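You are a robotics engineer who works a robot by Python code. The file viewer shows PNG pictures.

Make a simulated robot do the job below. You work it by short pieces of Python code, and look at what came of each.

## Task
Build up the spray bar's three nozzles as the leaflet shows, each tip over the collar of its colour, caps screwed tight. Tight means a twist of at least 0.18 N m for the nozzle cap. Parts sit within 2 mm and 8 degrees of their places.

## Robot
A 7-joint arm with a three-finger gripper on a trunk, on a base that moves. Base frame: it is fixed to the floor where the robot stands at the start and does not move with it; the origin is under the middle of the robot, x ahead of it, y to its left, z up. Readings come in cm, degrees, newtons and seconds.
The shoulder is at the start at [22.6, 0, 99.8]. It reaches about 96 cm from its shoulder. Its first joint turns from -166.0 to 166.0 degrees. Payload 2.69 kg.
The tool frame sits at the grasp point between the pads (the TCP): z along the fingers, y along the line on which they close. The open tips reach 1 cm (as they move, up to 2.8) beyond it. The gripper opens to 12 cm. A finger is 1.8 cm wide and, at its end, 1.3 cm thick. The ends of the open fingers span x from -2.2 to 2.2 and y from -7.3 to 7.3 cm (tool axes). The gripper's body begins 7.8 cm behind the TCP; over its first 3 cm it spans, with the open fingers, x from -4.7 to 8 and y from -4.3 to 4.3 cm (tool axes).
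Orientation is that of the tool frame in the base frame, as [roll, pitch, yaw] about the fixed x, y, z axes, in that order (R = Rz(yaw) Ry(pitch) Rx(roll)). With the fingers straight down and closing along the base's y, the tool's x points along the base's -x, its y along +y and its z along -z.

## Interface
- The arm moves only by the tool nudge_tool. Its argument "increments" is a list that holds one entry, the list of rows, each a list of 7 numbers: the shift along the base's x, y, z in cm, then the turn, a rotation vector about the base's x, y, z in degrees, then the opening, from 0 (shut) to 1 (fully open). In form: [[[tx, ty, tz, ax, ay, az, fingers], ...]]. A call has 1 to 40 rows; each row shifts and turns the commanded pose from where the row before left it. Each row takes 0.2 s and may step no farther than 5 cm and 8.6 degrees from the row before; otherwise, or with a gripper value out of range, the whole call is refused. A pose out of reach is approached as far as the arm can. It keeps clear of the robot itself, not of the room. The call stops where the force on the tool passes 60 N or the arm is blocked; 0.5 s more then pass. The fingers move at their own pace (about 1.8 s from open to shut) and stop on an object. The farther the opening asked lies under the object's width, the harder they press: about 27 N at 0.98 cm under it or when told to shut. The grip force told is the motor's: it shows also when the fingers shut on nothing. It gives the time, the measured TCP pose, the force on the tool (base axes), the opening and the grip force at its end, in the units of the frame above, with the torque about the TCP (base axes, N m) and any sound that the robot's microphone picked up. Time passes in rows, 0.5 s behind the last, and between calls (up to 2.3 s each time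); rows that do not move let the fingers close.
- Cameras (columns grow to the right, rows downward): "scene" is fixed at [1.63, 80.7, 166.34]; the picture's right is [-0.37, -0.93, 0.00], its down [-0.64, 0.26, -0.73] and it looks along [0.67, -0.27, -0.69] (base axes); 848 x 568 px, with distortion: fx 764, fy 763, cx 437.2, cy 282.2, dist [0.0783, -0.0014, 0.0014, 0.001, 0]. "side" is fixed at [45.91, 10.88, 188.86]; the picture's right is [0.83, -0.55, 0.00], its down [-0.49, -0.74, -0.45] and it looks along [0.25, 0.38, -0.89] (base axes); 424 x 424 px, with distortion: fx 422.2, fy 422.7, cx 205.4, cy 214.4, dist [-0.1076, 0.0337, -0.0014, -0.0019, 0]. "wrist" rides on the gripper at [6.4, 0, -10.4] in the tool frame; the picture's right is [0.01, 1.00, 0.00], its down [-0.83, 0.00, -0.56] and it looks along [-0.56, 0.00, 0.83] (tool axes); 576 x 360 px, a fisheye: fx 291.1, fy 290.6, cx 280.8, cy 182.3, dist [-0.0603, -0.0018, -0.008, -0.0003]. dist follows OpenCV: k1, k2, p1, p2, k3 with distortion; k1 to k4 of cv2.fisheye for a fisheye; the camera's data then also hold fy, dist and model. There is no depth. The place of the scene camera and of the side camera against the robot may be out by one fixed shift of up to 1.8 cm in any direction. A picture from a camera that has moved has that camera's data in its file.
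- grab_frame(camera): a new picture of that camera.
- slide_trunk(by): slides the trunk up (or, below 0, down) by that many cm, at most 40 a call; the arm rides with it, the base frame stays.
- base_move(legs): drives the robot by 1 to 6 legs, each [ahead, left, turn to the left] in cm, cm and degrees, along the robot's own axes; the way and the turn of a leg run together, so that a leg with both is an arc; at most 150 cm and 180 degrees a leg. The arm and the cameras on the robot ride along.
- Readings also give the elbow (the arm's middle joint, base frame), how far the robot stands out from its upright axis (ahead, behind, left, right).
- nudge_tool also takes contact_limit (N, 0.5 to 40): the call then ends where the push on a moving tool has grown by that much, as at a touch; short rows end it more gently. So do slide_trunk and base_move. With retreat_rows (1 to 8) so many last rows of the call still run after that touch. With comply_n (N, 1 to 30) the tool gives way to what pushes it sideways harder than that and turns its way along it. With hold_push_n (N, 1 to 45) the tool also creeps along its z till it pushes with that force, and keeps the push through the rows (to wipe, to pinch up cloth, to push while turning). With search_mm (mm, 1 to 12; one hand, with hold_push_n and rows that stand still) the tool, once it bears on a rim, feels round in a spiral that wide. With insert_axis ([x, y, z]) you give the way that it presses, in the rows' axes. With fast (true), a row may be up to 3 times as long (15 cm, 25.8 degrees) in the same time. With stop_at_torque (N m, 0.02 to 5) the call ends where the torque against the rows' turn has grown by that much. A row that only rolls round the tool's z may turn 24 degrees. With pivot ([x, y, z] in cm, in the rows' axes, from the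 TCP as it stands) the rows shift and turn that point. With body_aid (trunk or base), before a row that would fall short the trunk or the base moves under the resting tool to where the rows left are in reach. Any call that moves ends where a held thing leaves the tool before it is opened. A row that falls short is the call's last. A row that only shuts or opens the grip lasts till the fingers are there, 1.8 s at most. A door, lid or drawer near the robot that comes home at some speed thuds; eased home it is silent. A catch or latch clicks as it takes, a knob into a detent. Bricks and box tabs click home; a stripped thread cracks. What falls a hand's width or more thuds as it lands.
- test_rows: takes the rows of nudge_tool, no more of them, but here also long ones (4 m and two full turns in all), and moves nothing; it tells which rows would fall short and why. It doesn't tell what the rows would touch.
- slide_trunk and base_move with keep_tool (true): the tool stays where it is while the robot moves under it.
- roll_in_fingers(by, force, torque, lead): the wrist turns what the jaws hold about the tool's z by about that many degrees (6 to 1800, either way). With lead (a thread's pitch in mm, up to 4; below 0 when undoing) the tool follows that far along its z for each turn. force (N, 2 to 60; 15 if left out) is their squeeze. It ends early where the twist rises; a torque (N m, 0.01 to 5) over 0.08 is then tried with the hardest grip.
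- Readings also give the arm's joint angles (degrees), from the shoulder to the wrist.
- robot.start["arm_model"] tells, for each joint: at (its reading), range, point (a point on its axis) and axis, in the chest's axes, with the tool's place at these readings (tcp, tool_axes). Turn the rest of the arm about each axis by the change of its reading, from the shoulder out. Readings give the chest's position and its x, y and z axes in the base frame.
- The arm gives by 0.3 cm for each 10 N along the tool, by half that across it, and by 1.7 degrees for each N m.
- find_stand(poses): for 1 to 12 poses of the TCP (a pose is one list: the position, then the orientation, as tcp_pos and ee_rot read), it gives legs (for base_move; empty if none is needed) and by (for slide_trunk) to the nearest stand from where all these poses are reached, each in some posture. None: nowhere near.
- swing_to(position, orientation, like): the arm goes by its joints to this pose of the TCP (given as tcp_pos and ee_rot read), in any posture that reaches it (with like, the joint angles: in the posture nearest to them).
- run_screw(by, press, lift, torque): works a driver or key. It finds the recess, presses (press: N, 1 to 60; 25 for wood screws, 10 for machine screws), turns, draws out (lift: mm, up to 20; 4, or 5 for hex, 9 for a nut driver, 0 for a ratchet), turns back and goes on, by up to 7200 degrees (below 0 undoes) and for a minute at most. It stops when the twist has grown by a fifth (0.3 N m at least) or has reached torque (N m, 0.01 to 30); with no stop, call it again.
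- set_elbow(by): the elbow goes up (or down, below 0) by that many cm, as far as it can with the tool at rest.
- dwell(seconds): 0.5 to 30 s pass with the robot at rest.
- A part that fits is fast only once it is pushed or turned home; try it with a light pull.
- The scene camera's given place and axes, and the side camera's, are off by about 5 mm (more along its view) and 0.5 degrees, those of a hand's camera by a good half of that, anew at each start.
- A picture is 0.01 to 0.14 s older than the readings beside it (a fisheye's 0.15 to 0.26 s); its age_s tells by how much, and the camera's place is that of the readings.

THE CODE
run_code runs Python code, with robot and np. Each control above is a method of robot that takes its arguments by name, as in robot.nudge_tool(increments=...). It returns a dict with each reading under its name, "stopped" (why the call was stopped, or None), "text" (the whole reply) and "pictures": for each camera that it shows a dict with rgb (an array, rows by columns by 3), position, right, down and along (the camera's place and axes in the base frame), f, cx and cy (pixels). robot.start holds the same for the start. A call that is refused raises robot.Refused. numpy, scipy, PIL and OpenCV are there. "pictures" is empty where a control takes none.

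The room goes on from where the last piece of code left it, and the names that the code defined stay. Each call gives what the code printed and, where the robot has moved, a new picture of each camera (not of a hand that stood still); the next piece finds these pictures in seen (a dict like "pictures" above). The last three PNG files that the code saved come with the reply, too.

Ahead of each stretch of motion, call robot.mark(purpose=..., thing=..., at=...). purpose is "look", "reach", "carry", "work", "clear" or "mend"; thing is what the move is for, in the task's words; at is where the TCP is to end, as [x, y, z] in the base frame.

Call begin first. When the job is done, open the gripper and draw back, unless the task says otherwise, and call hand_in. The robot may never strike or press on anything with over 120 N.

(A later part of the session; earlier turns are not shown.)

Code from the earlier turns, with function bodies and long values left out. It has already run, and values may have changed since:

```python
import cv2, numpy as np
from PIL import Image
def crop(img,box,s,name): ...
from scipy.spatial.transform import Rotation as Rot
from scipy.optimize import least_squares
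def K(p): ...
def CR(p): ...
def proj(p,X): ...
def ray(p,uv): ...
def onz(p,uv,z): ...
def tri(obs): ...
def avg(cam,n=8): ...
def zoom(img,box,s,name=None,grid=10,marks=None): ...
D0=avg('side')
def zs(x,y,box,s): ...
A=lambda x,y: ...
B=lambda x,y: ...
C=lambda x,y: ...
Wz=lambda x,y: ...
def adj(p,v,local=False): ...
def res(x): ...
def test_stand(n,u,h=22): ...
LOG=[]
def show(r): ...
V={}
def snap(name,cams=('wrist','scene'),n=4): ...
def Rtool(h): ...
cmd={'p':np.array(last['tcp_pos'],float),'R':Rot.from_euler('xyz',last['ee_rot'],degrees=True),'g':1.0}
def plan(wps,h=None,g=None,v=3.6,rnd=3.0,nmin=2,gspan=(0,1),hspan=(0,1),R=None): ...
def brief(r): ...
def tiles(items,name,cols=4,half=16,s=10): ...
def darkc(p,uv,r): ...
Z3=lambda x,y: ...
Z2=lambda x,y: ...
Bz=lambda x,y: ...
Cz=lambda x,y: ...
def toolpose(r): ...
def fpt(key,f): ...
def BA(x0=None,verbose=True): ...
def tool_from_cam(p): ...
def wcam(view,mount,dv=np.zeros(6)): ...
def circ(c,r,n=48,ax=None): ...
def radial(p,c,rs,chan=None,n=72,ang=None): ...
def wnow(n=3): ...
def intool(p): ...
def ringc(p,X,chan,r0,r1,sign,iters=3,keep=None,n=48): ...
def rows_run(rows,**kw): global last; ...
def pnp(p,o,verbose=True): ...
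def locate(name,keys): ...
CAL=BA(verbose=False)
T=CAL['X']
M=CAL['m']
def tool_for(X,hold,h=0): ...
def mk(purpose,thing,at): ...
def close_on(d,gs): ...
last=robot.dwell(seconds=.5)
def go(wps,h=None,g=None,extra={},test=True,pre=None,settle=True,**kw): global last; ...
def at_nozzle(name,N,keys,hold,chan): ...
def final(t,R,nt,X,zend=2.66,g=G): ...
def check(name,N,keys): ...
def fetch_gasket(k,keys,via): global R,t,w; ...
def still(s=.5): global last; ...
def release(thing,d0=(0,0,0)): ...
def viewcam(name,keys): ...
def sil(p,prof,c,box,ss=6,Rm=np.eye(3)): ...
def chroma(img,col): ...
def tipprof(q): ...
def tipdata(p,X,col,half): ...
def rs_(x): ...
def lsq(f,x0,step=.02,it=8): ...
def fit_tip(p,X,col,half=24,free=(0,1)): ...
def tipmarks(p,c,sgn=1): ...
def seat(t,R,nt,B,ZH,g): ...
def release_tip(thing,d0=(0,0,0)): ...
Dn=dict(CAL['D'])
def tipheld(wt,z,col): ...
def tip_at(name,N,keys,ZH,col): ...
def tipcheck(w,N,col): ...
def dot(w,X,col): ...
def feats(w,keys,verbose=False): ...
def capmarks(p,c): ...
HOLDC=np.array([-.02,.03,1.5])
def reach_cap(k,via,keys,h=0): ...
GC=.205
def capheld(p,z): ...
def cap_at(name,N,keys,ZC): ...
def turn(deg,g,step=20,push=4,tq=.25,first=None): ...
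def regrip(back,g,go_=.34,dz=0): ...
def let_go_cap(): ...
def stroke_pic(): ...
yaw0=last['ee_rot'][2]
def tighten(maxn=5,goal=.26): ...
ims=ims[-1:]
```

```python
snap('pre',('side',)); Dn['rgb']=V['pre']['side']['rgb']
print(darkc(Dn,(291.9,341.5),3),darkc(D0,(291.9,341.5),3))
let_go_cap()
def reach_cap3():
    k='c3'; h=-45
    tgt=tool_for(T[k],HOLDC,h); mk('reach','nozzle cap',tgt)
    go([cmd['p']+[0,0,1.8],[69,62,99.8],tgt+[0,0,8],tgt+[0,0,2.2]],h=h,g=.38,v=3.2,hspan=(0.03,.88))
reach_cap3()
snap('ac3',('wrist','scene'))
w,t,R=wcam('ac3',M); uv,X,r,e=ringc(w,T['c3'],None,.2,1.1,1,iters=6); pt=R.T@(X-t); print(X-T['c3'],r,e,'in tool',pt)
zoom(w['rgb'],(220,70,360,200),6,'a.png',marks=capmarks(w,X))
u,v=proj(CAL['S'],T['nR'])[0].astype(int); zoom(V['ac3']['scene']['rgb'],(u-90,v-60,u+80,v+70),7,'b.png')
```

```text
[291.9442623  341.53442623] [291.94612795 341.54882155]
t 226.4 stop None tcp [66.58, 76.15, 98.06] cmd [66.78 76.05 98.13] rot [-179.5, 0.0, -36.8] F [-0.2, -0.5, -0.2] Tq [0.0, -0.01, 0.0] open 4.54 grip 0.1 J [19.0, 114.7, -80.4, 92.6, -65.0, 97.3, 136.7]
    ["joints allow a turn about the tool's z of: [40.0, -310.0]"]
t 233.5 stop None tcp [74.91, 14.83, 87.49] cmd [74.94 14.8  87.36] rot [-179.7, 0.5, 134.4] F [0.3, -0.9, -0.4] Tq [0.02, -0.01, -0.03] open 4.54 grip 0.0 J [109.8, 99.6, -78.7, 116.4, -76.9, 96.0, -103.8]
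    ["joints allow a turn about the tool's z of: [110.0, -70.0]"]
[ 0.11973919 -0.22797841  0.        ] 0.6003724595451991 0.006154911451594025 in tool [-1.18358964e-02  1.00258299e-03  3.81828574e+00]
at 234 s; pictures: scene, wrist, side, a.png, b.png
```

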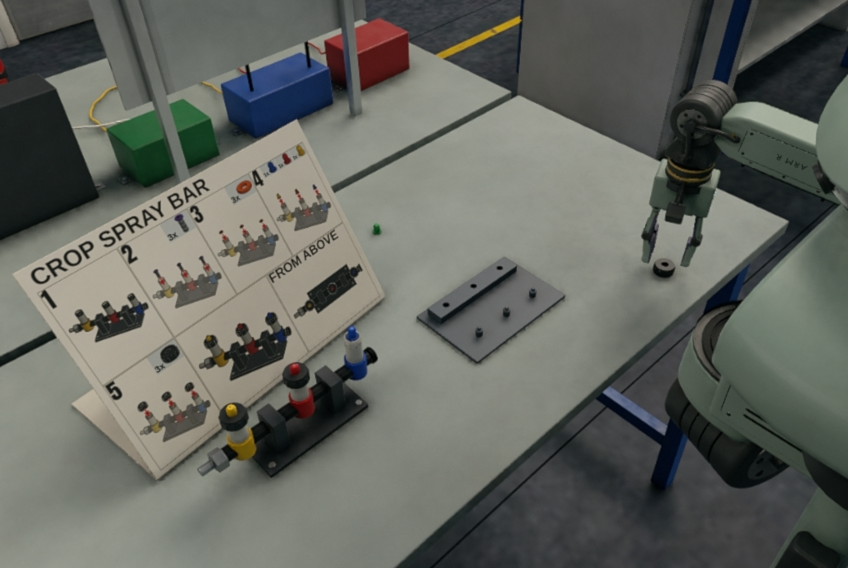

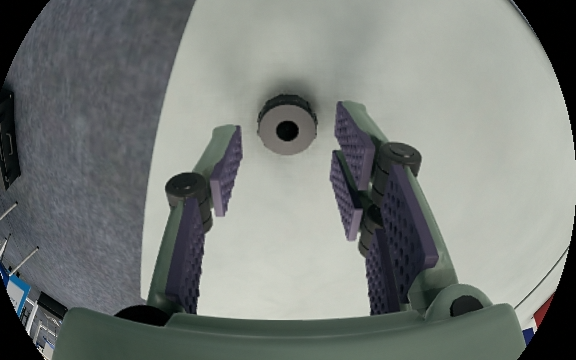

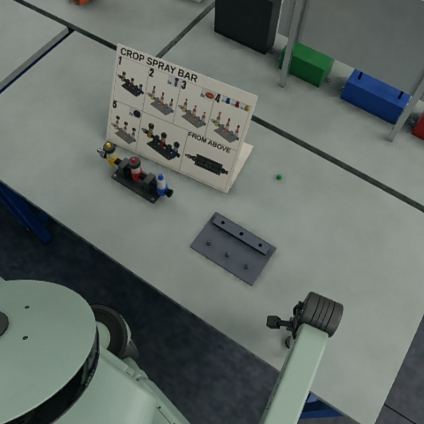

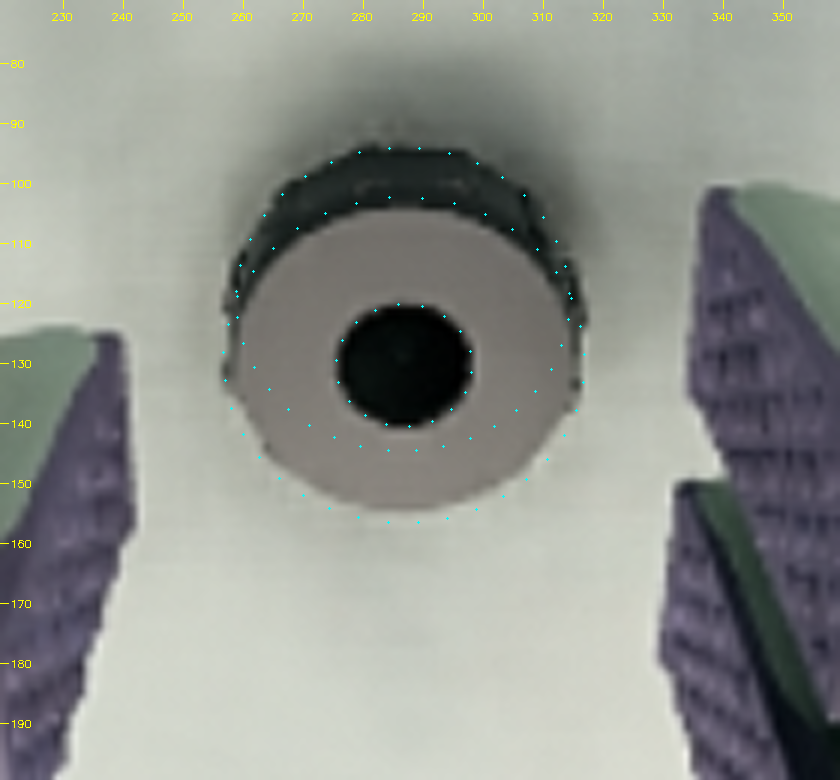

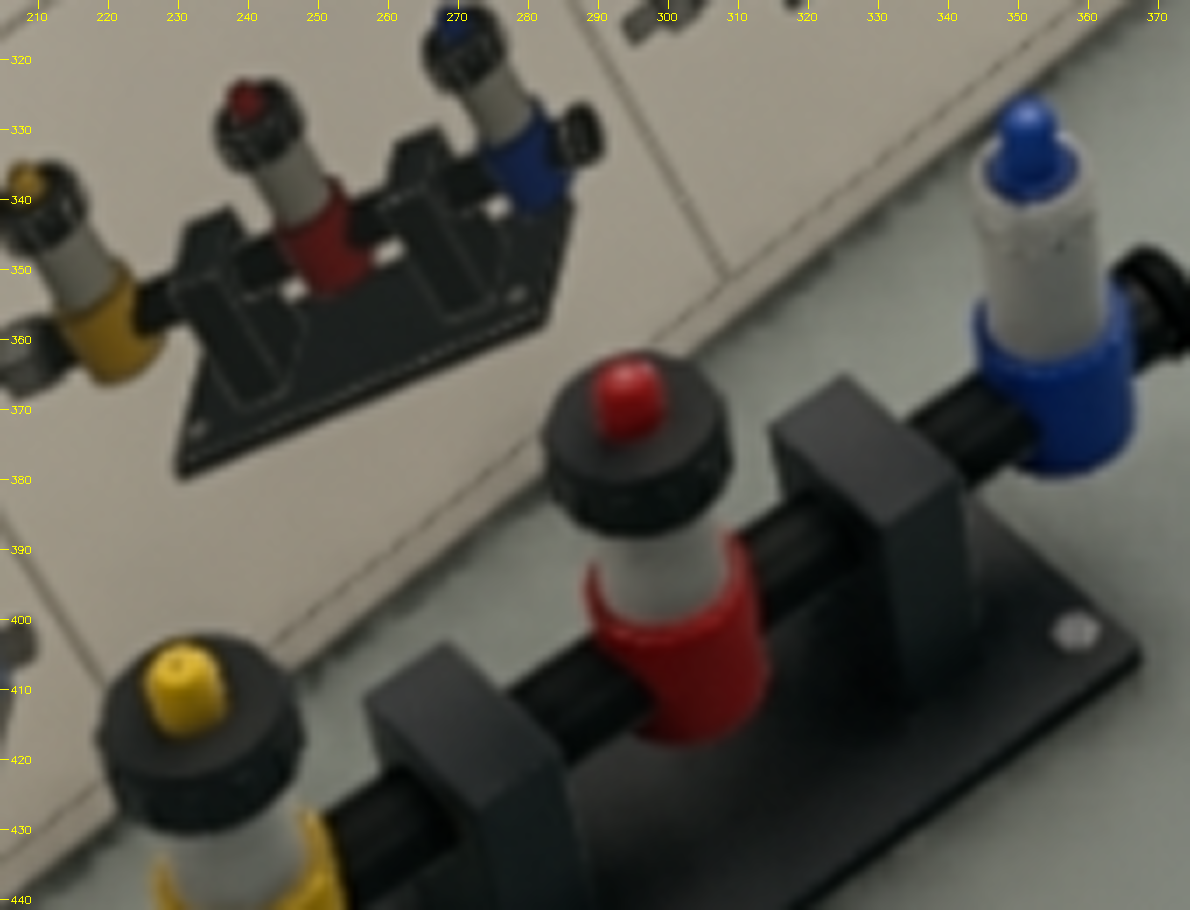

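```python
w,t,R=wcam('ac3',M)
print(t, V['ac3']['r']['tcp_pos'])
d=R@(pt-HOLDC); print(d)
cmd['p']=t.copy()
mk('reach','nozzle cap',np.array(last['tcp_pos'])+d)
go([t+d],v=1.2,nmin=3)
snap('bc3',('wrist',))
w,t,R=wcam('bc3',M)
uv,X,r,e=ringc(w,T['c3'],None,.2,1.1,1,iters=6)
pt=R.T@(X-t); print(uv,X,r,e,pt)
zoom(w['rgb'],(215,70,355,210),6,'a.png',marks=np.r_[proj(w,circ(X,1.5,24)),proj(w,circ(X,r,24))])
```

```text
[75.09019443 14.63393105 87.47681463] [74.91, 14.83, 87.49]
[-0.02649488 -0.04122175 -2.31796356]
t 234.8 stop None tcp [74.73, 14.88, 84.97] cmd [75.06 14.59 85.16] rot [-179.7, 0.5, 134.4] F [-0.4, 0.4, -0.3] Tq [0.02, 0.01, 0.01] open 4.54 grip 0.0 J [110.1, 97.9, -81.2, 117.5, -79.4, 94.3, -103.6]
    ["joints allow a turn about the tool's z of: [140.0, -70.0]"]
[287.8572452 152.8610738] [75.04625096 14.64303327 83.65887166] 0.6081712450226427 0.004809002056316958 [-0.07400444  0.00992492  1.4308824 ]
at 235 s; pictures: scene, wrist, side, a.png
```

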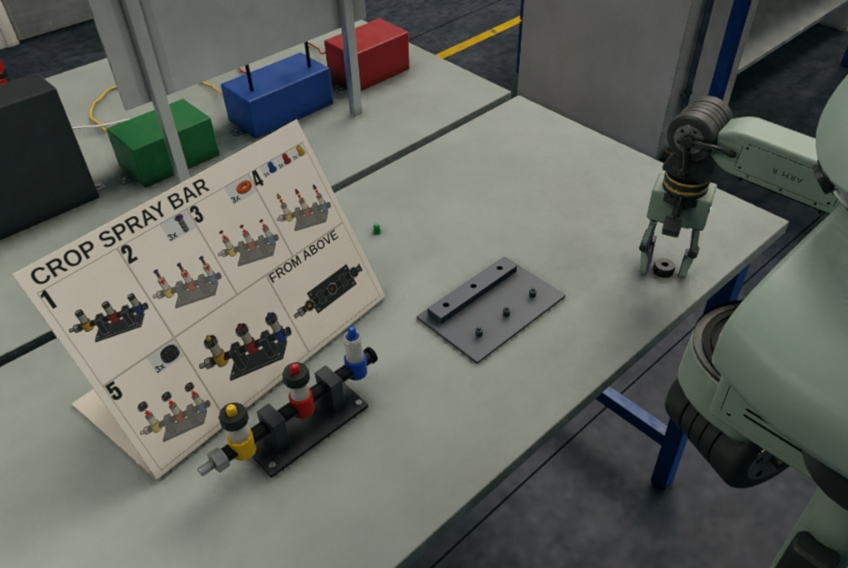

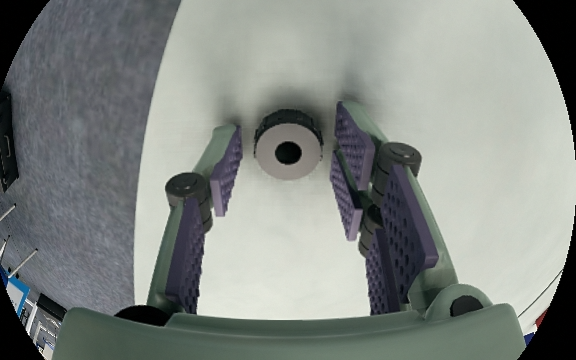

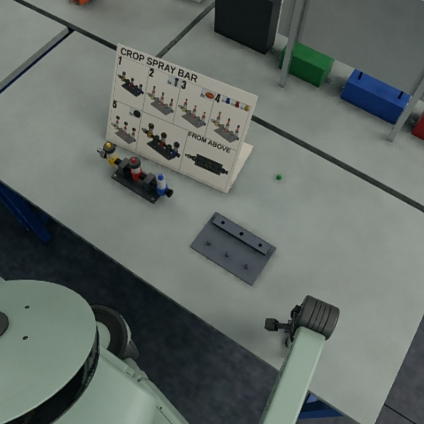

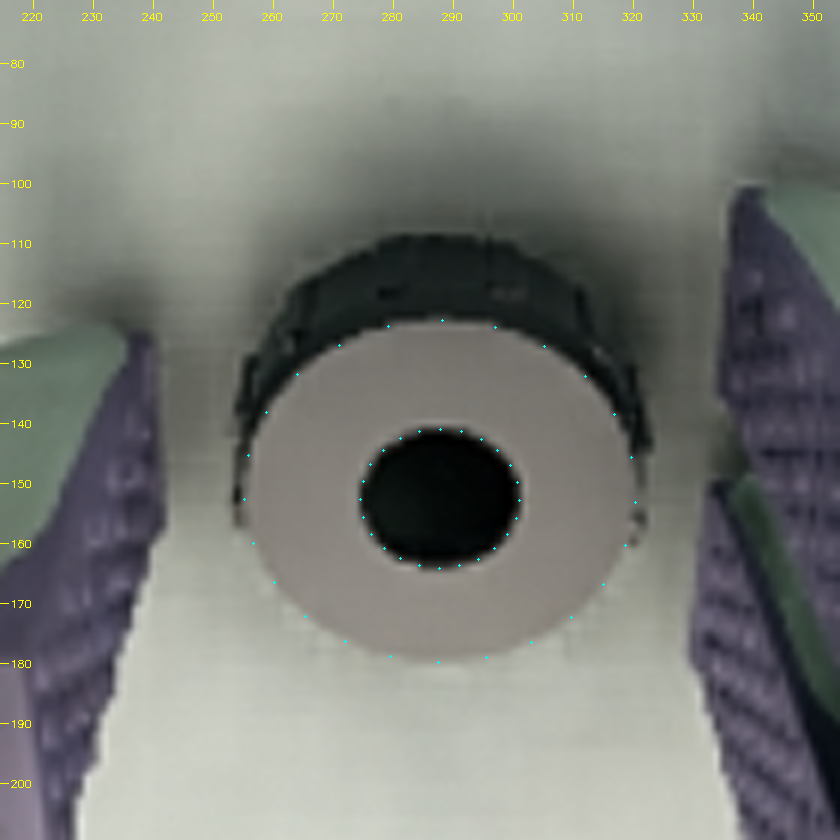

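```python
d=R@(pt-HOLDC); print(d)
cmd['p']=t.copy()
close_on(d,[.33,.28,.235,GC])
snap('hc3',('wrist',)); uv,X,r,e=capheld(V['hc3']['wrist'],1.45); ZC=1.39-(uv[1]-152.7)*.09
print(uv,X,r,e,ZC)
wt=intool(V['hc3']['wrist'])
zoom(V['hc3']['wrist']['rgb'],(215,70,355,210),6,'a.png',marks=np.r_[proj(wt,circ(X,1.5,24)),proj(wt,circ(X,r,24))])
```

```text
[ 0.02347468 -0.0518271   0.06971099]
t 236.6 stop None tcp [74.7, 14.88, 84.98] cmd [75.01 14.65 85.16] rot [-179.7, 0.5, 134.4] F [-0.1, 0.1, 0.2] Tq [-0.01, 0.01, -0.04] open 3.05 grip 15.7 J [110.1, 97.9, -81.2, 117.6, -79.4, 94.3, -103.6]
    ['mean force: [-0.19, -0.08, 0.1]', "joints allow a turn about the tool's z of: [140.0, -70.0]"]
[287.70234699 153.5512994 ] [-0.12065081  0.00401044  1.45      ] 0.6055594373780733 0.005620885924337603 1.3133830539457902
at 237 s; pictures: scene, wrist, side, a.png
```

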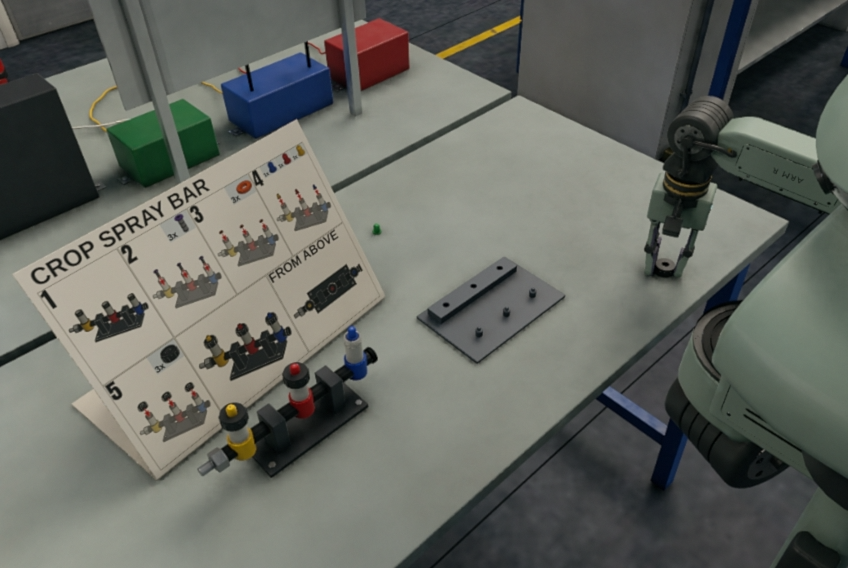

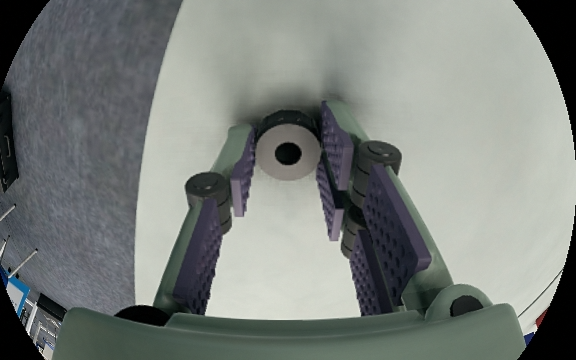

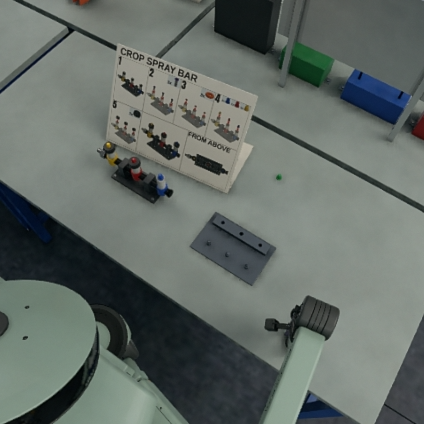

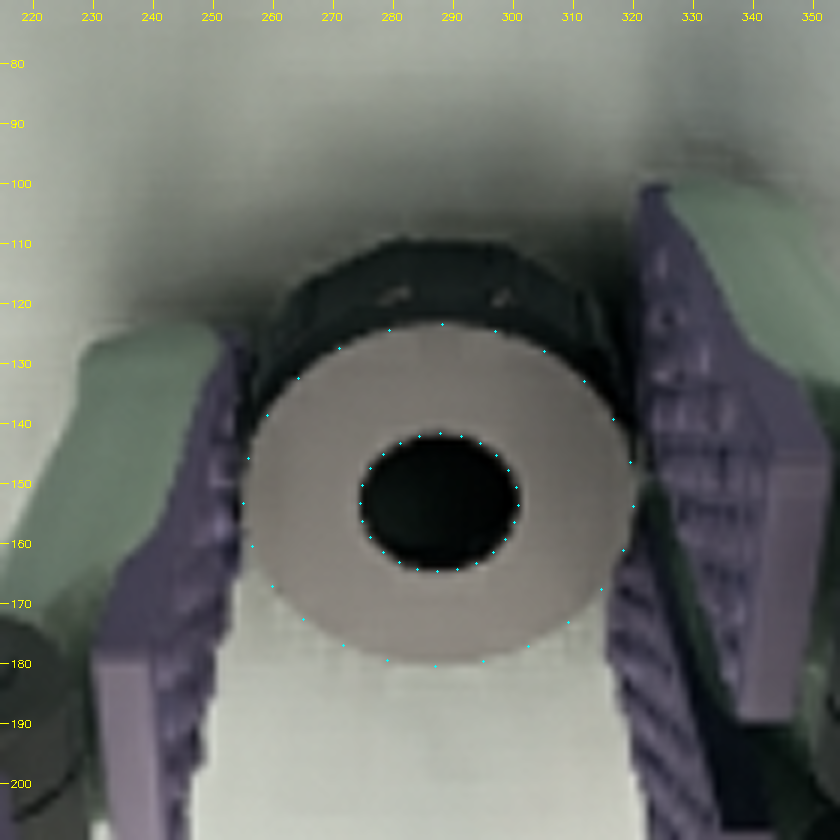

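```python
ZC=1.40
w,t,R=wcam('hc3',M)
cmd['p']=t.copy(); cmd['R']=Rot.from_euler('xyz',last['ee_rot'],degrees=True)
p0=cmd['p'].copy()
N=T['nB']; tg=tool_for(N,np.array([-.07,.02,ZC+2.0])); print(N,tg)
mk('carry','nozzle cap onto the blue nozzle',tg-[0,0,1])
go([p0+[0,0,8],[71.5,56,99.8],np.r_[tg[:2],99.8],tg+[0,0,.4]],h=0,v=3.5,rnd=2.5,hspan=(.1,.85),pre=[[0,0,.3,0,0,0,GC]]); still()
w,t,R,nt,X=cap_at('cB1',N,['pR','pY','h1','h2','h3'],ZC)
```

```text
[70.18980832 67.75052957 93.00325674] [70.11980832 67.73052957 96.40325674]
t 241.3 stop None tcp [69.94, 67.72, 96.86] cmd [70.12 67.73 96.8 ] rot [180.0, -0.3, 179.9] F [-0.5, -0.1, -1.5] Tq [0.04, 0.03, 0.01] open 3.05 grip 15.2 J [33.4, 111.5, -76.1, 102.4, -65.5, 97.9, -83.9]
    ["joints allow a turn about the tool's z of: [260.0, -90.0]"]
t 241.8 stop None tcp [69.94, 67.71, 96.87] cmd [70.12 67.73 96.8 ] rot [180.0, -0.3, 179.9] F [-0.3, 0.1, -0.5] Tq [0.0, -0.03, 0.0] open 3.05 grip 15.2 J [33.4, 111.5, -76.1, 102.4, -65.5, 97.9, -83.9]
    ['mean force: [-0.33, 0.05, -0.03]']
pnp [-0.04  0.12 -0.03 -0.25 -0.06 -0.24] {'h1': (-0.1, 0.1), 'h2': (0.0, 0.0), 'h3': (-0.0, -0.1), 'pR': (0.2, -0.4), 'pY': (-2.8, 3.5)}
tool [70.06 67.74 96.79] tool-cmd [-0.06  0.01 -0.02] [-1.7994e+02 -1.7000e-01  1.7959e+02]
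nozzle in tool [-0.142  0.019  3.782]
held top [287.6  153.79] [-0.106 -0.002  1.4  ] 0.612 0.028
cap top over rim by 2.3820485926940824
at 242 s; pictures: scene, wrist, side, a.png, b.png
```

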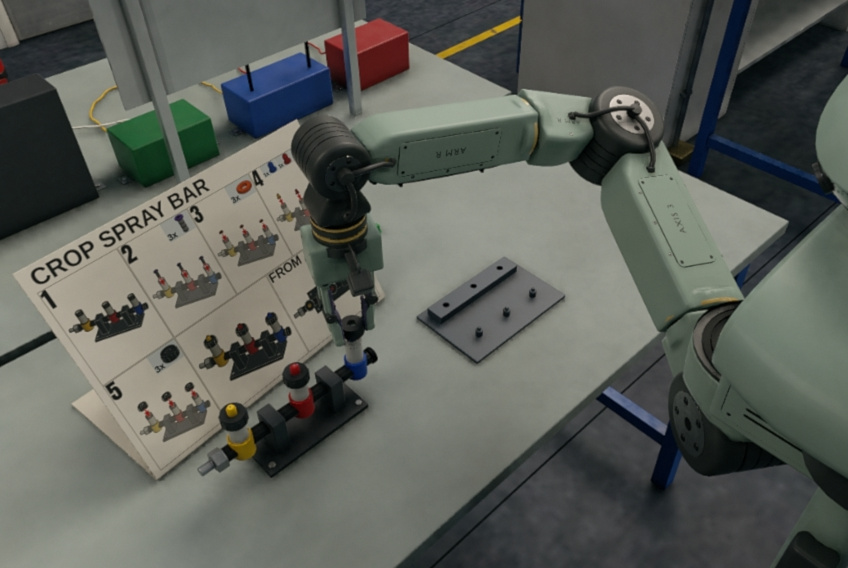

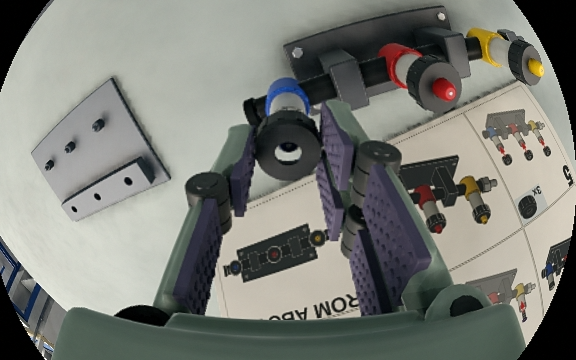

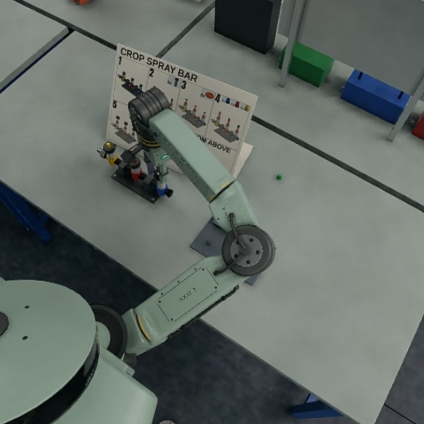

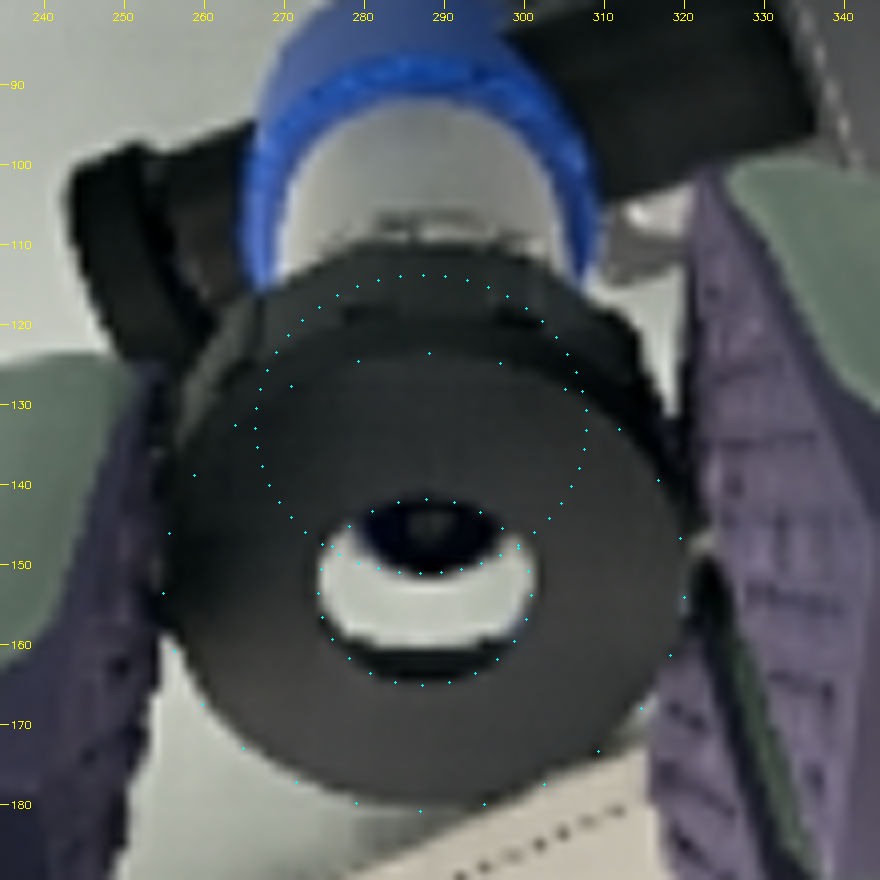

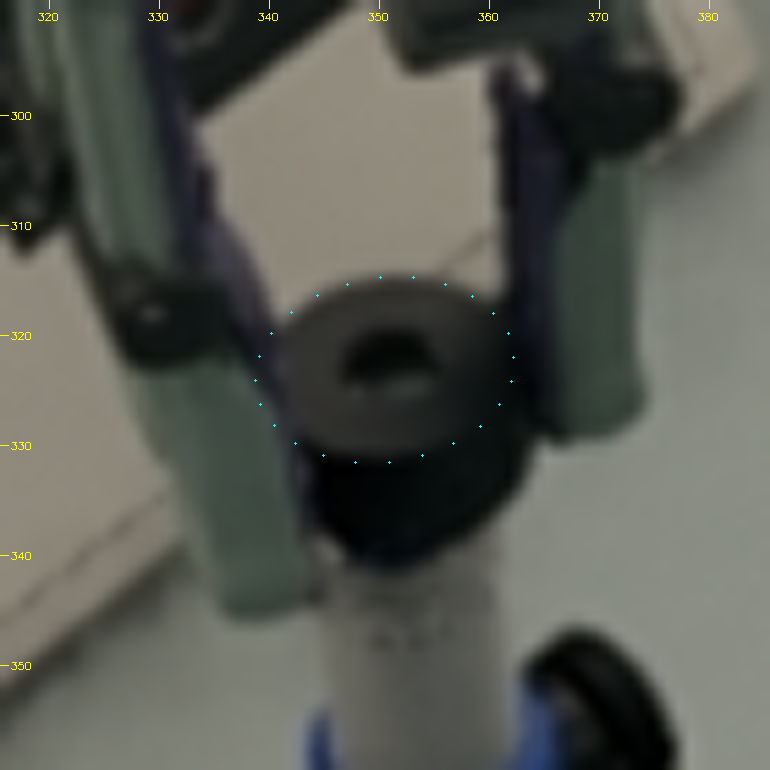

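```python
for keys in (['pR','h1','h2','h3'],['h1','h2','h3']):
    try:
        w2,t2,R2,o=locate('cB1',keys); print('nozzle in tool',(R2.T@(N-t2)).round(3))
    except Exception as ex: print(ex)
print({k:np.round(v,2) for k,v in T.items()})
```

```text
pnp [-0.07  0.03  0.07 -0.02  0.01 -0.09] {'h1': (0.1, 0.0), 'h2': (-0.0, -0.0), 'h3': (-0.2, -0.0), 'pR': (0.0, 0.0)}
tool [70.03 67.65 96.88] tool-cmd [-0.09 -0.08  0.08] [179.83  -0.24 179.74]
nozzle in tool [-0.176  0.091  3.88 ]
pnp [-0.05 -0.01  0.02 -0.03  0.   -0.08] {'h1': (0.1, 0.0), 'h2': (-0.0, -0.0), 'h3': (-0.2, -0.0)}
tool [70.05 67.61 96.84] tool-cmd [-0.07 -0.12  0.03] [179.84  -0.23 179.75]
nozzle in tool [-0.152  0.128  3.834]
{'nY': array([63.44, 84.44, 93.  ]), 'nR': array([66.81, 76.09, 93.  ]), 'nB': array([70.19, 67.75, 93.  ]), 's1': array([79.21, 50.91, 85.76]), 's2': array([81.47, 45.34, 85.76]), 's3': array([83.7 , 39.79, 85.77]), 'g1': array([72.73, 48.29, 84.2 ]), 'g2': array([74.97, 42.74, 84.21]), 'g3': array([77.22, 37.19, 84.21]), 'c2': array([66.77, 52.23, 83.67]), 'c1': array([59.44, 57.55, 83.67]), 'c3': array([74.98, 14.81, 83.66]), 'tB': array([61.3 , 67.29, 82.84]), 'tY': array([93.62, 40.3 , 82.87]), 'tR': array([96.12, 15.81, 82.84]), 'tG': array([102.14,  54.44,  82.85]), 'tray1': array([79.91, 55.43, 82.62]), 'tray2': array([75.58, 32.28, 82.53]), 'plate1': array([60.72, 82.17, 82.67]), 'plate2': array([66.7 , 67.52, 82.51]), 'leafBR': array([86.03, 58.55, 82.43]), 'leafTR': array([ 99.03,  65.6 , 108.67]), 'leafTL': array([ 78.9 , 102.37, 108.69]), 'leafBL': array([65.73, 95.27, 82.62]), 'h1': array([79.19, 50.92, 84.15]), 'h2': array([81.44, 45.35, 84.14]), 'h3': array([83.68, 39.79, 84.14]), 'pB': array([70.19, 67.7 , 94.5 ]), 'pR': array([66.81, 76.07, 94.5 ]), 'pY': array([63.39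, 84.47, 94.5 ])}
at 242 s; pictures: none, as the robot has not moved
```

```python
wt=intool(V['cB1']['wrist'])
def back(p,uv,z):
    f=least_squares(lambda q:proj(p,[q[0],q[1],z])[0]-uv,[0,0]); return f.x
print('orifice',back(wt,np.array([288.3,145.0]),2.33))
print('cap hole',back(wt,np.array([287.7,153.55]),1.42))
for nt_ in ([-.14,.02,3.8],[-.17,.09,3.86]):
    nt_=np.array(nt_)
    print([proj(wt,nt_+[0,0,dz])[0].round(2) for dz in (-1.5,0,2,4,5)])
img=V['cB1']['wrist']['rgb'].astype(float)
for v in (100,104,108):
    b=img[v,258:316,2]-img[v,258:316,0]
    print(v,np.round(b).astype(int))
zoom(V['cB1']['wrist']['rgb'],(270,135,306,171),24,'a.png',marks=np.r_[proj(wt,circ([-.14,.02,2.3],.2,16)),proj(wt,circ([-.14,.02,2.3],.45,24))])
im=np.array(Image.open('a.png')).astype(float); Image.fromarray((255*(im/255)**.5).astype(np.uint8)).save('a.png')
```

```text
orifice [-0.12250493  0.04830973]
cap hole [-0.10428378  0.00308568]
[array([287.72, 145.59]), array([287.23, 132.9 ]), array([286.67, 119.13]), array([286.22, 108.06]), array([286.02, 103.31])]
[array([289.12, 145.6 ]), array([288.51, 132.96]), array([287.82, 119.24]), array([287.26, 108.2 ]), array([287.01, 103.46])]
100 [  5   5   5   5   5   8  24  59  99 123 125 114  96  75  46  19   2  -3
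  -2  -2   0   3   4   4   4   4   4   4   4   4   3   2   2   1   0   1
   0   0   0  -1  -1  -1   4  18  39  63  79  92 102  96  70  36  13   5
   3   4   5   4]
104 [  3   4   4   3   3   7  26  62  96 107 105  91  62  25   1  -8  -8  -6
  -5  -4  -4  -2  -2  -1   1   2   2   2   2   0   1  -1  -1   0  -1  -1
  -1  -1  -2  -2  -2  -3  -4  -4   1  15  37  60  74  82  77  52  23   7
   2   2   0   0]
108 [  1   1   0   1   4  15  42  77 101 105  92  64  28   3  -8  -9 -10  -7
  -6  -5  -5  -5  -4  -3  -2  -1   1   1   1  -1  -2  -3  -4  -5  -6  -6
  -6  -5  -4  -4  -3  -3  -4  -6  -5  -2  11  36  62  80  83  61  27   5
  -2  -5  -6  -7]
at 242 s; pictures: a.png
```

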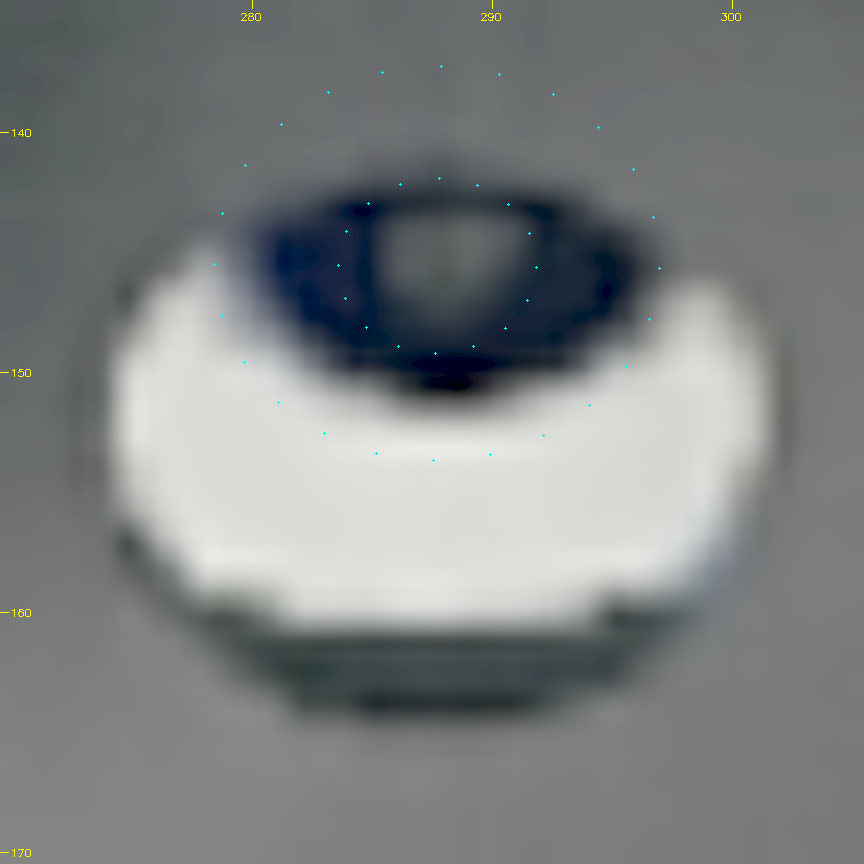

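```python
cmd['p']=t.copy(); d=R@np.array([-.05,.055,0]); print(d)
rows_run([[d[0],d[1],-.15,0,0,0,GC]]+[[0,0,-.2,0,0,0,GC]]*10,contact_limit=4)
still()
w,t,R,nt,X=cap_at('cB2',N,['pR','h1','h2','h3'],ZC)
```

```text
[ 0.0503909   0.05464169 -0.00020693]
t 243.9 stop stopped in row 8: the force on the tool changed by as much as was asked; the commanded pose now lies on the row's line, as far along as the tool got tcp [69.9, 67.86, 95.56] cmd [69.9  67.86 95.56] rot [180.0, -0.2, 179.9] F [1.4, 0.1, -0.3] Tq [-0.01, -0.01, 0.0] open 3.05 grip 14.4 J [33.3, 110.7, -77.1, 103.2, -66.5, 96.9, -83.6]
    ["joints allow a turn about the tool's z of: [260.0, -90.0]", "stopped in row 8: the force on the tool changed by as much as was asked; the commanded pose now lies on the row's line, as far along as the tool got"]
t 244.4 stop None tcp [69.91, 67.88, 95.58] cmd [69.9  67.86 95.56] rot [180.0, -0.3, 179.9] F [-0.7, 0.2, 0.4] Tq [-0.01, 0.01, -0.02] open 3.05 grip 15.2 J [33.3, 110.7, -77.1, 103.2, -66.5, 96.9, -83.6]
    ['mean force: [0.08, 0.07, -0.2]']
pnp [-0.06 -0.13 -0.01 -0.02  0.02 -0.05] {'h1': (-0.0, -0.0), 'h2': (-0.0, 0.0), 'h3': (-0.0, -0.0), 'pR': (-0.0, 0.0)}
tool [70.1  67.81 95.67] tool-cmd [ 0.2  -0.05  0.11] [179.94  -0.29 179.74]
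nozzle in tool [-0.1   -0.059  2.664]
held top [287.42 153.47] [-0.089 -0.01   1.4  ] 0.623 0.024
cap top over rim by 1.263935395682442
at 244 s; pictures: scene, wrist, side, a.png, b.png
```

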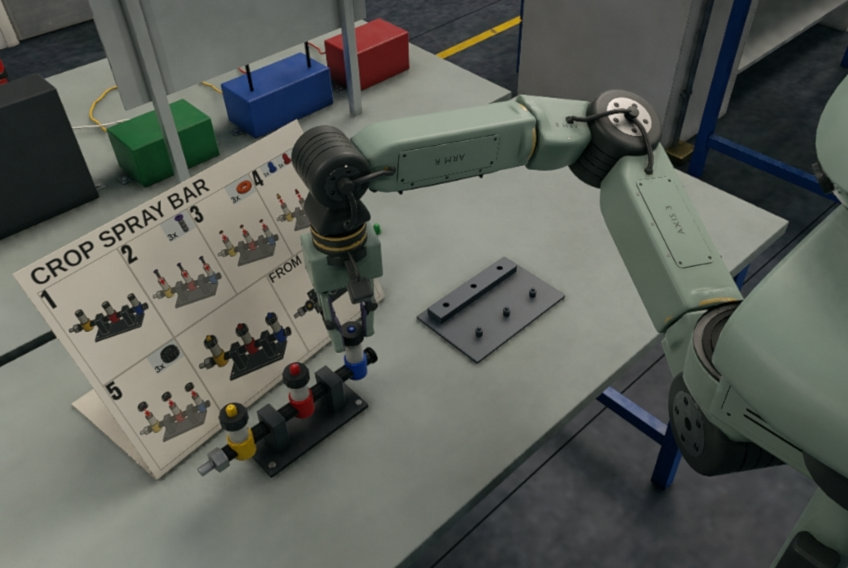

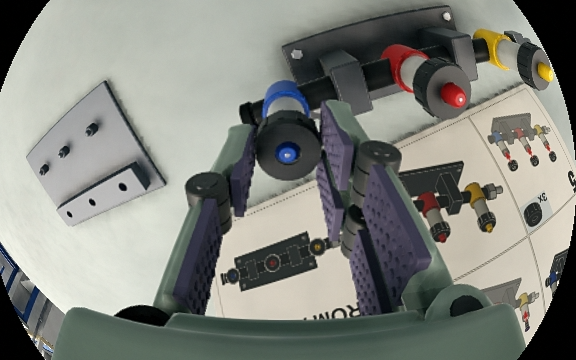

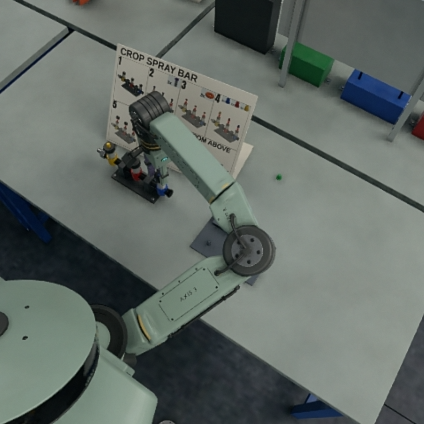

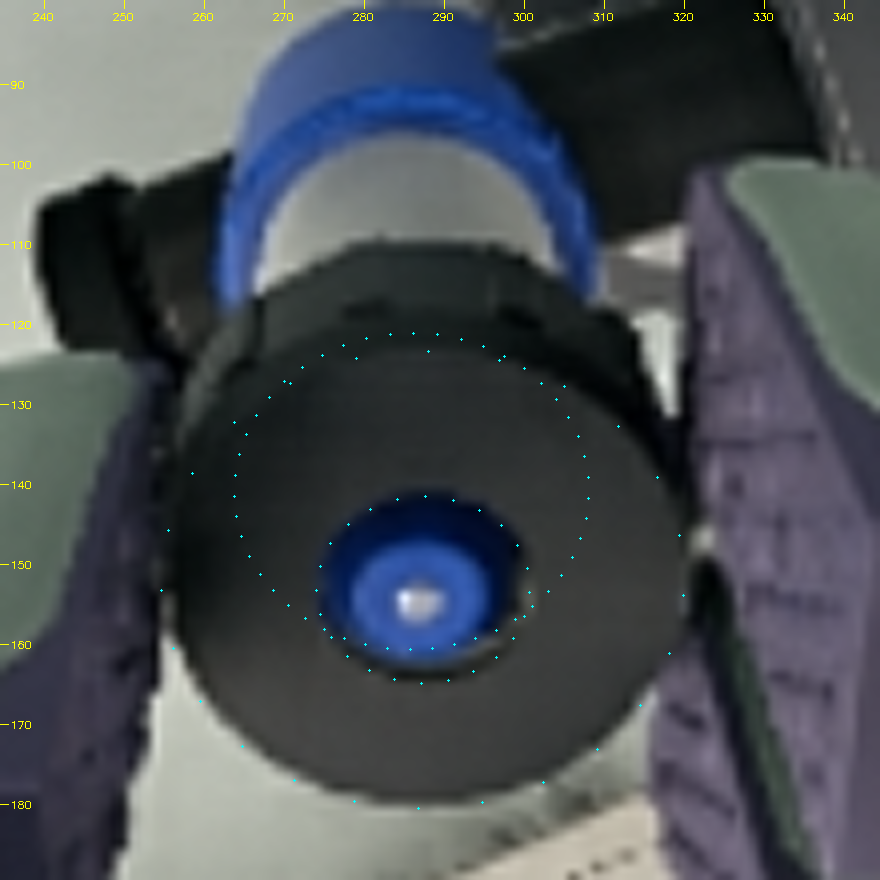

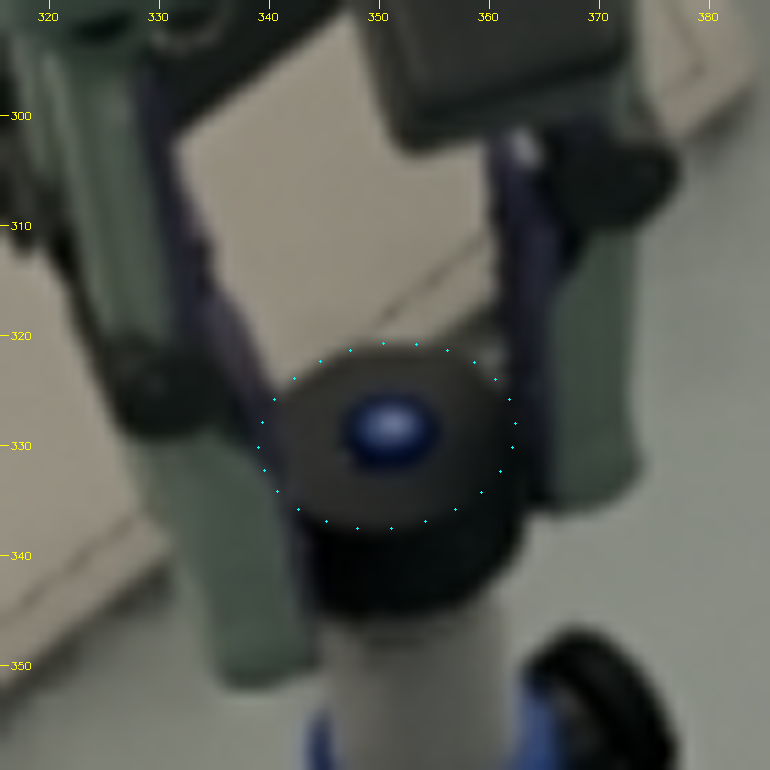

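```python
for p,l in LOG[-45:]:
    print(round(l['time'],1) if 'time' in l else '', np.round(l['tcp_pos'],2), np.round(l['ee_rot'],1), np.round(l['force'],1) if 'force' in l else '', np.round(l['torque'],2), l.get('opening'), (l['stopped'] or '')[:50])
print(last.keys())
print([k for k in V.keys()][-25:])
```

```text
111.1 [66.73 76.15 98.63] [179.9  -0.3 179.7] [-0.6  0.2  0.3] [-0.03  0.01 -0.01] 2.68 
114.8 [93.31 40.35 88.07] [179.9  -0.3 179.7] [-0.1  0.5 -0.1] [-0.02  0.   -0.03] 2.68 
116.1 [93.7  40.42 85.29] [179.9  -0.3 179.7] [-0.2  1.   0. ] [ 0.01  0.   -0.01] 2.68 
117.7 [93.54 40.2  85.29] [179.9  -0.3 179.7] [ 0.7 -0.7  0.6] [ 0.    0.   -0.01] 0.93 
122.4 [63.26 84.44 96.5 ] [179.9  -0.2 179.7] [-0.5 -0.8 -0.8] [-0.02  0.02  0.  ] 0.92 
125.0 [63.19 84.48 95.74] [179.9  -0.2 179.7] [-1.1  0.8 -0.2] [-0.04  0.    0.02] 0.92 stopped in row 8: the force on the tool changed by
127.3 [63.24 84.55 98.82] [179.9  -0.3 179.7] [ 0.   0.1 -0.3] [0.02 0.03 0.01] 2.65 
130.2 [59.54 57.55 87.37] [ 1.798e+02 -1.000e-01  1.796e+02] [-0.2  0.2 -0.2] [ 0.   -0.03 -0.01] 4.56 
131.5 [59.27 57.37 85.  ] [ 1.798e+02 -1.000e-01  1.796e+02] [-0.6 -0.9 -0.5] [-0.03 -0.02 -0.02] 4.56 
132.8 [59.29 57.43 85.13] [ 1.798e+02 -1.000e-01  1.796e+02] [-0.2  0.2 -0.2] [-0.03 -0.03 -0.03] 3.08 
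136.6 [63.28 84.5  96.64] [ 1.798e+02 -1.000e-01  1.796e+02] [0.3 0.3 0.2] [0.03 0.04 0.01] 3.08 
139.3 [63.21 84.54 95.43] [1.795e+02 1.000e-01 1.798e+02] [0.5 4.1 0.6] [ 0.1  -0.03 -0.01] 3.08 stopped in row 8: the force on the tool changed by
140.2 [63.21 84.54 95.43] [1.794e+02 1.000e-01 1.798e+02] [1.6 3.5 4.3] [ 0.03 -0.02 -0.04] 3.08 
143.3 [63.29 84.5  95.22] [179.8   0.  -60.4] [1.5 3.  3.7] [ 0.1  -0.07  0.05] 3.08 
147.9 [63.25 84.46 94.98] [ 1.797e+02 -1.000e-01 -1.321e+02] [-0.6 -0.3  0.1] [0.   0.   0.06] 3.1 
151.4 [63.26 84.44 94.95] [179.9   0.  -60. ] [1.6 1.  4.8] [ 0.13 -0.09  0.03] 3.1 
155.9 [63.2  84.37 95.  ] [ 1.797e+02 -1.000e-01 -1.320e+02] [-0.7 -0.6  0.9] [-0.02 -0.02  0.05] 3.04 
160.4 [63.29 84.55 94.84] [-180.     0.2  -60.3] [1.2 2.9 4. ] [-0.01 -0.01  0.05] 3.04 
164.9 [63.31 84.44 94.77] [ 1.796e+02 -1.000e-01 -1.321e+02] [-0.6  0.6  0.3] [0.01 0.01 0.01] 3.12 
169.4 [63.32 84.53 94.4 ] [179.6   0.  -60. ] [-0.9  0.2  3.5] [0.06 0.01 0.13] 3.11 
173.5 [63.34 84.47 94.67] [1.798e+02 1.000e-01 1.799e+02] [-0.3  0.8  0.1] [ 0.01 -0.01 -0.01] 3.09 
174.4 [63.29 84.47 94.68] [ 1.799e+02 -1.000e-01  1.764e+02] [-1.2  0.1 -0.8] [-0.01 -0.01 -0.07] 3.07 stopped in row 3: the torque grew by the amount as
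177.6 [63.22 84.5  94.74] [179.8  -0.6 157.6] [-1.3  0.4 -0.1] [ 0.02  0.01 -0.15] 3.07 stopped in row 7: the torque grew by the amount as
178.5 [63.22 84.52 94.74] [179.8  -0.7 151.5] [-2.6  0.6  0.7] [0.04 0.01 0.36] 3.14 
180.5 [63.32 84.51 98.08] [179.8  -0.3 150.3] [-0.6  0.4  0.1] [-0.02  0.02 -0.01] 4.54 
183.7 [66.75 52.2  87.18] [179.9   0.2 179.3] [1.  0.8 0.3] [0.   0.   0.01] 4.54 
185.0 [66.66 52.33 85.22] [179.9   0.2 179.3] [0.3 0.  0.4] [ 0.02 -0.04  0.  ] 4.54 
186.9 [66.55 52.39 85.09] [179.9   0.3 179.3] [ 0.4  0.1 -1.1] [-0.05 -0.02 -0.02] 3.1 
190.2 [66.59 76.05 96.33] [179.9   0.3 179.3] [0.  0.2 0.2] [-0.03  0.04  0.02] 3.1 
192.8 [66.59 76.23 95.33] [179.8   0.3 179.3] [0.7 0.1 0.8] [ 0.08 -0.05  0.  ] 3.11 stopped in row 8: the force on the tool changed by
195.9 [66.71 76.16 95.17] [-179.7    0.4  -60.8] [2.5 5.4 0.8] [0.07 0.01 0.04] 3.07 
200.6 [66.54 76.01 95.22] [ 179.9    0.3 -120.8] [-0.3  0.   0. ] [0.   0.   0.01] 3.19 
204.2 [66.66 76.09 95.09] [-179.7    0.4  -61.1] [3.9 4.1 1.2] [ 0.13 -0.09  0.02] 3.09 
208.8 [66.47 75.89 94.96] [-180.     0.2 -120.7] [ 0.7 -0.7  0. ] [ 0.01 -0.04  0.01] 3.17 
212.2 [66.56 76.22 94.75] [-179.5    0.2  -60.8] [3.7 4.4 1.4] [ 0.07 -0.12  0.05] 3.1 
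216.9 [66.6  75.89 94.84] [-180.     0.2 -120.6] [ 2.2 -0.5 -0.2] [-0.09 -0.06  0.04] 3.16 
222.9 [66.7  76.25 94.63] [-179.4    0.2  -23.9] [0.2 1.3 0.7] [ 0.05 -0.02 -0.13] 3.08 stopped in row 27: the torque grew by the amount a
223.8 [66.74 76.22 94.63] [-1.794e+02 -1.000e-01 -3.030e+01] [ 2.  -0.9  0.5] [ 0.01 -0.07  0.17] 3.08 
224.6 [66.63 76.13 94.68] [-179.6   -0.2  -36.3] [ 3.1 -0.9  1. ] [-0.03 -0.02  0.28] 3.08 
226.4 [66.58 76.15 98.06] [-179.5    0.   -36.8] [-0.2 -0.5 -0.2] [ 0.   -0.01  0.  ] 4.54 
233.5 [74.91 14.83 87.49] [-179.7    0.5  134.4] [ 0.3 -0.9 -0.4] [ 0.02 -0.01 -0.03] 4.54 
234.8 [74.73 14.88 84.97] [-179.7    0.5  134.4] [-0.4  0.4 -0.3] [0.02 0.01 0.01] 4.54 
236.6 [74.7  14.88 84.98] [-179.7    0.5  134.4] [-0.1  0.1  0.2] [-0.01  0.01 -0.04] 3.05 
241.3 [69.94 67.72 96.86] [180.   -0.3 179.9] [-0.5 -0.1 -1.5] [0.04 0.03 0.01] 3.05 
243.9 [69.9  67.86 95.56] [180.   -0.2 179.9] [ 1.4  0.1 -0.3] [-0.01 -0.01  0.  ] 3.05 stopped in row 8: the force on the tool changed by
dict_keys(['stopped', 'text', 'time', 'tcp_pos', 'ee_rot', 'force', 'mean force', 'torque', 'opening', 'grasp_force', 'joint angles', 'elbow', 'trunk travel left (down, up)', 'robot x, y, heading', 'stands out', 'chest position', 'chest axes', 'pictures'])
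['n27', 'n28', 'n29', 'ac1', 'gc1', 'hc1', 'n30', 'n31', 'n32', 's1', 's2', 's3', 'pre', 'ac2', 'gc2', 'post', 'hc2', 'n33', 'n34', 's', 'ac3', 'bc3', 'hc3', 'cB1', 'cB2']
at 244 s; pictures: none, as the robot has not moved
```

```python
d=R@np.array([0,-.06,0]); print(d)
rows_run([[d[0],d[1],-.03,0,0,0,GC]]+[[0,0,-.1,0,0,0,GC]]*6,contact_limit=5)
w,t,R,nt,X=cap_at('cB3',N,['pR','h1','h2','h3'],ZC)
```

```text
[-2.71166331e-04 -5.99993510e-02 -6.59483400e-05]
t 246.5 stop stopped in row 7: the force on the tool changed by as much as was asked; the commanded pose now lies on the row's line, as far along as the tool got tcp [69.87, 67.84, 95.31] cmd [69.87 67.84 95.31] rot [180.0, -0.3, 179.9] F [0.2, -0.3, 0.7] Tq [0.0, 0.01, 0.01] open 3.05 grip 15.5 J [33.4, 110.5, -77.3, 103.4, -66.7, 96.7, -83.5]
    ["joints allow a turn about the tool's z of: [260.0, -90.0]", "stopped in row 7: the force on the tool changed by as much as was asked; the commanded pose now lies on the row's line, as far along as the tool got"]
pnp [ 0.11 -0.06 -0.03 -0.04 -0.03  0.  ] {'h1': (0.1, 0.0), 'h2': (-0.0, -0.1), 'h3': (-0.1, 0.1), 'pR': (-0.0, 0.0)}
tool [70.09 67.74 95.41] tool-cmd [ 0.22 -0.1   0.1 ] [179.84  -0.25 179.75]
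nozzle in tool [-0.112  0.005  2.403]
held top [287.75 152.9 ] [-0.059  0.004  1.4  ] 0.608 0.03
cap top over rim by 1.003348040305128
at 247 s; pictures: scene, wrist, side, a.png, b.png
```

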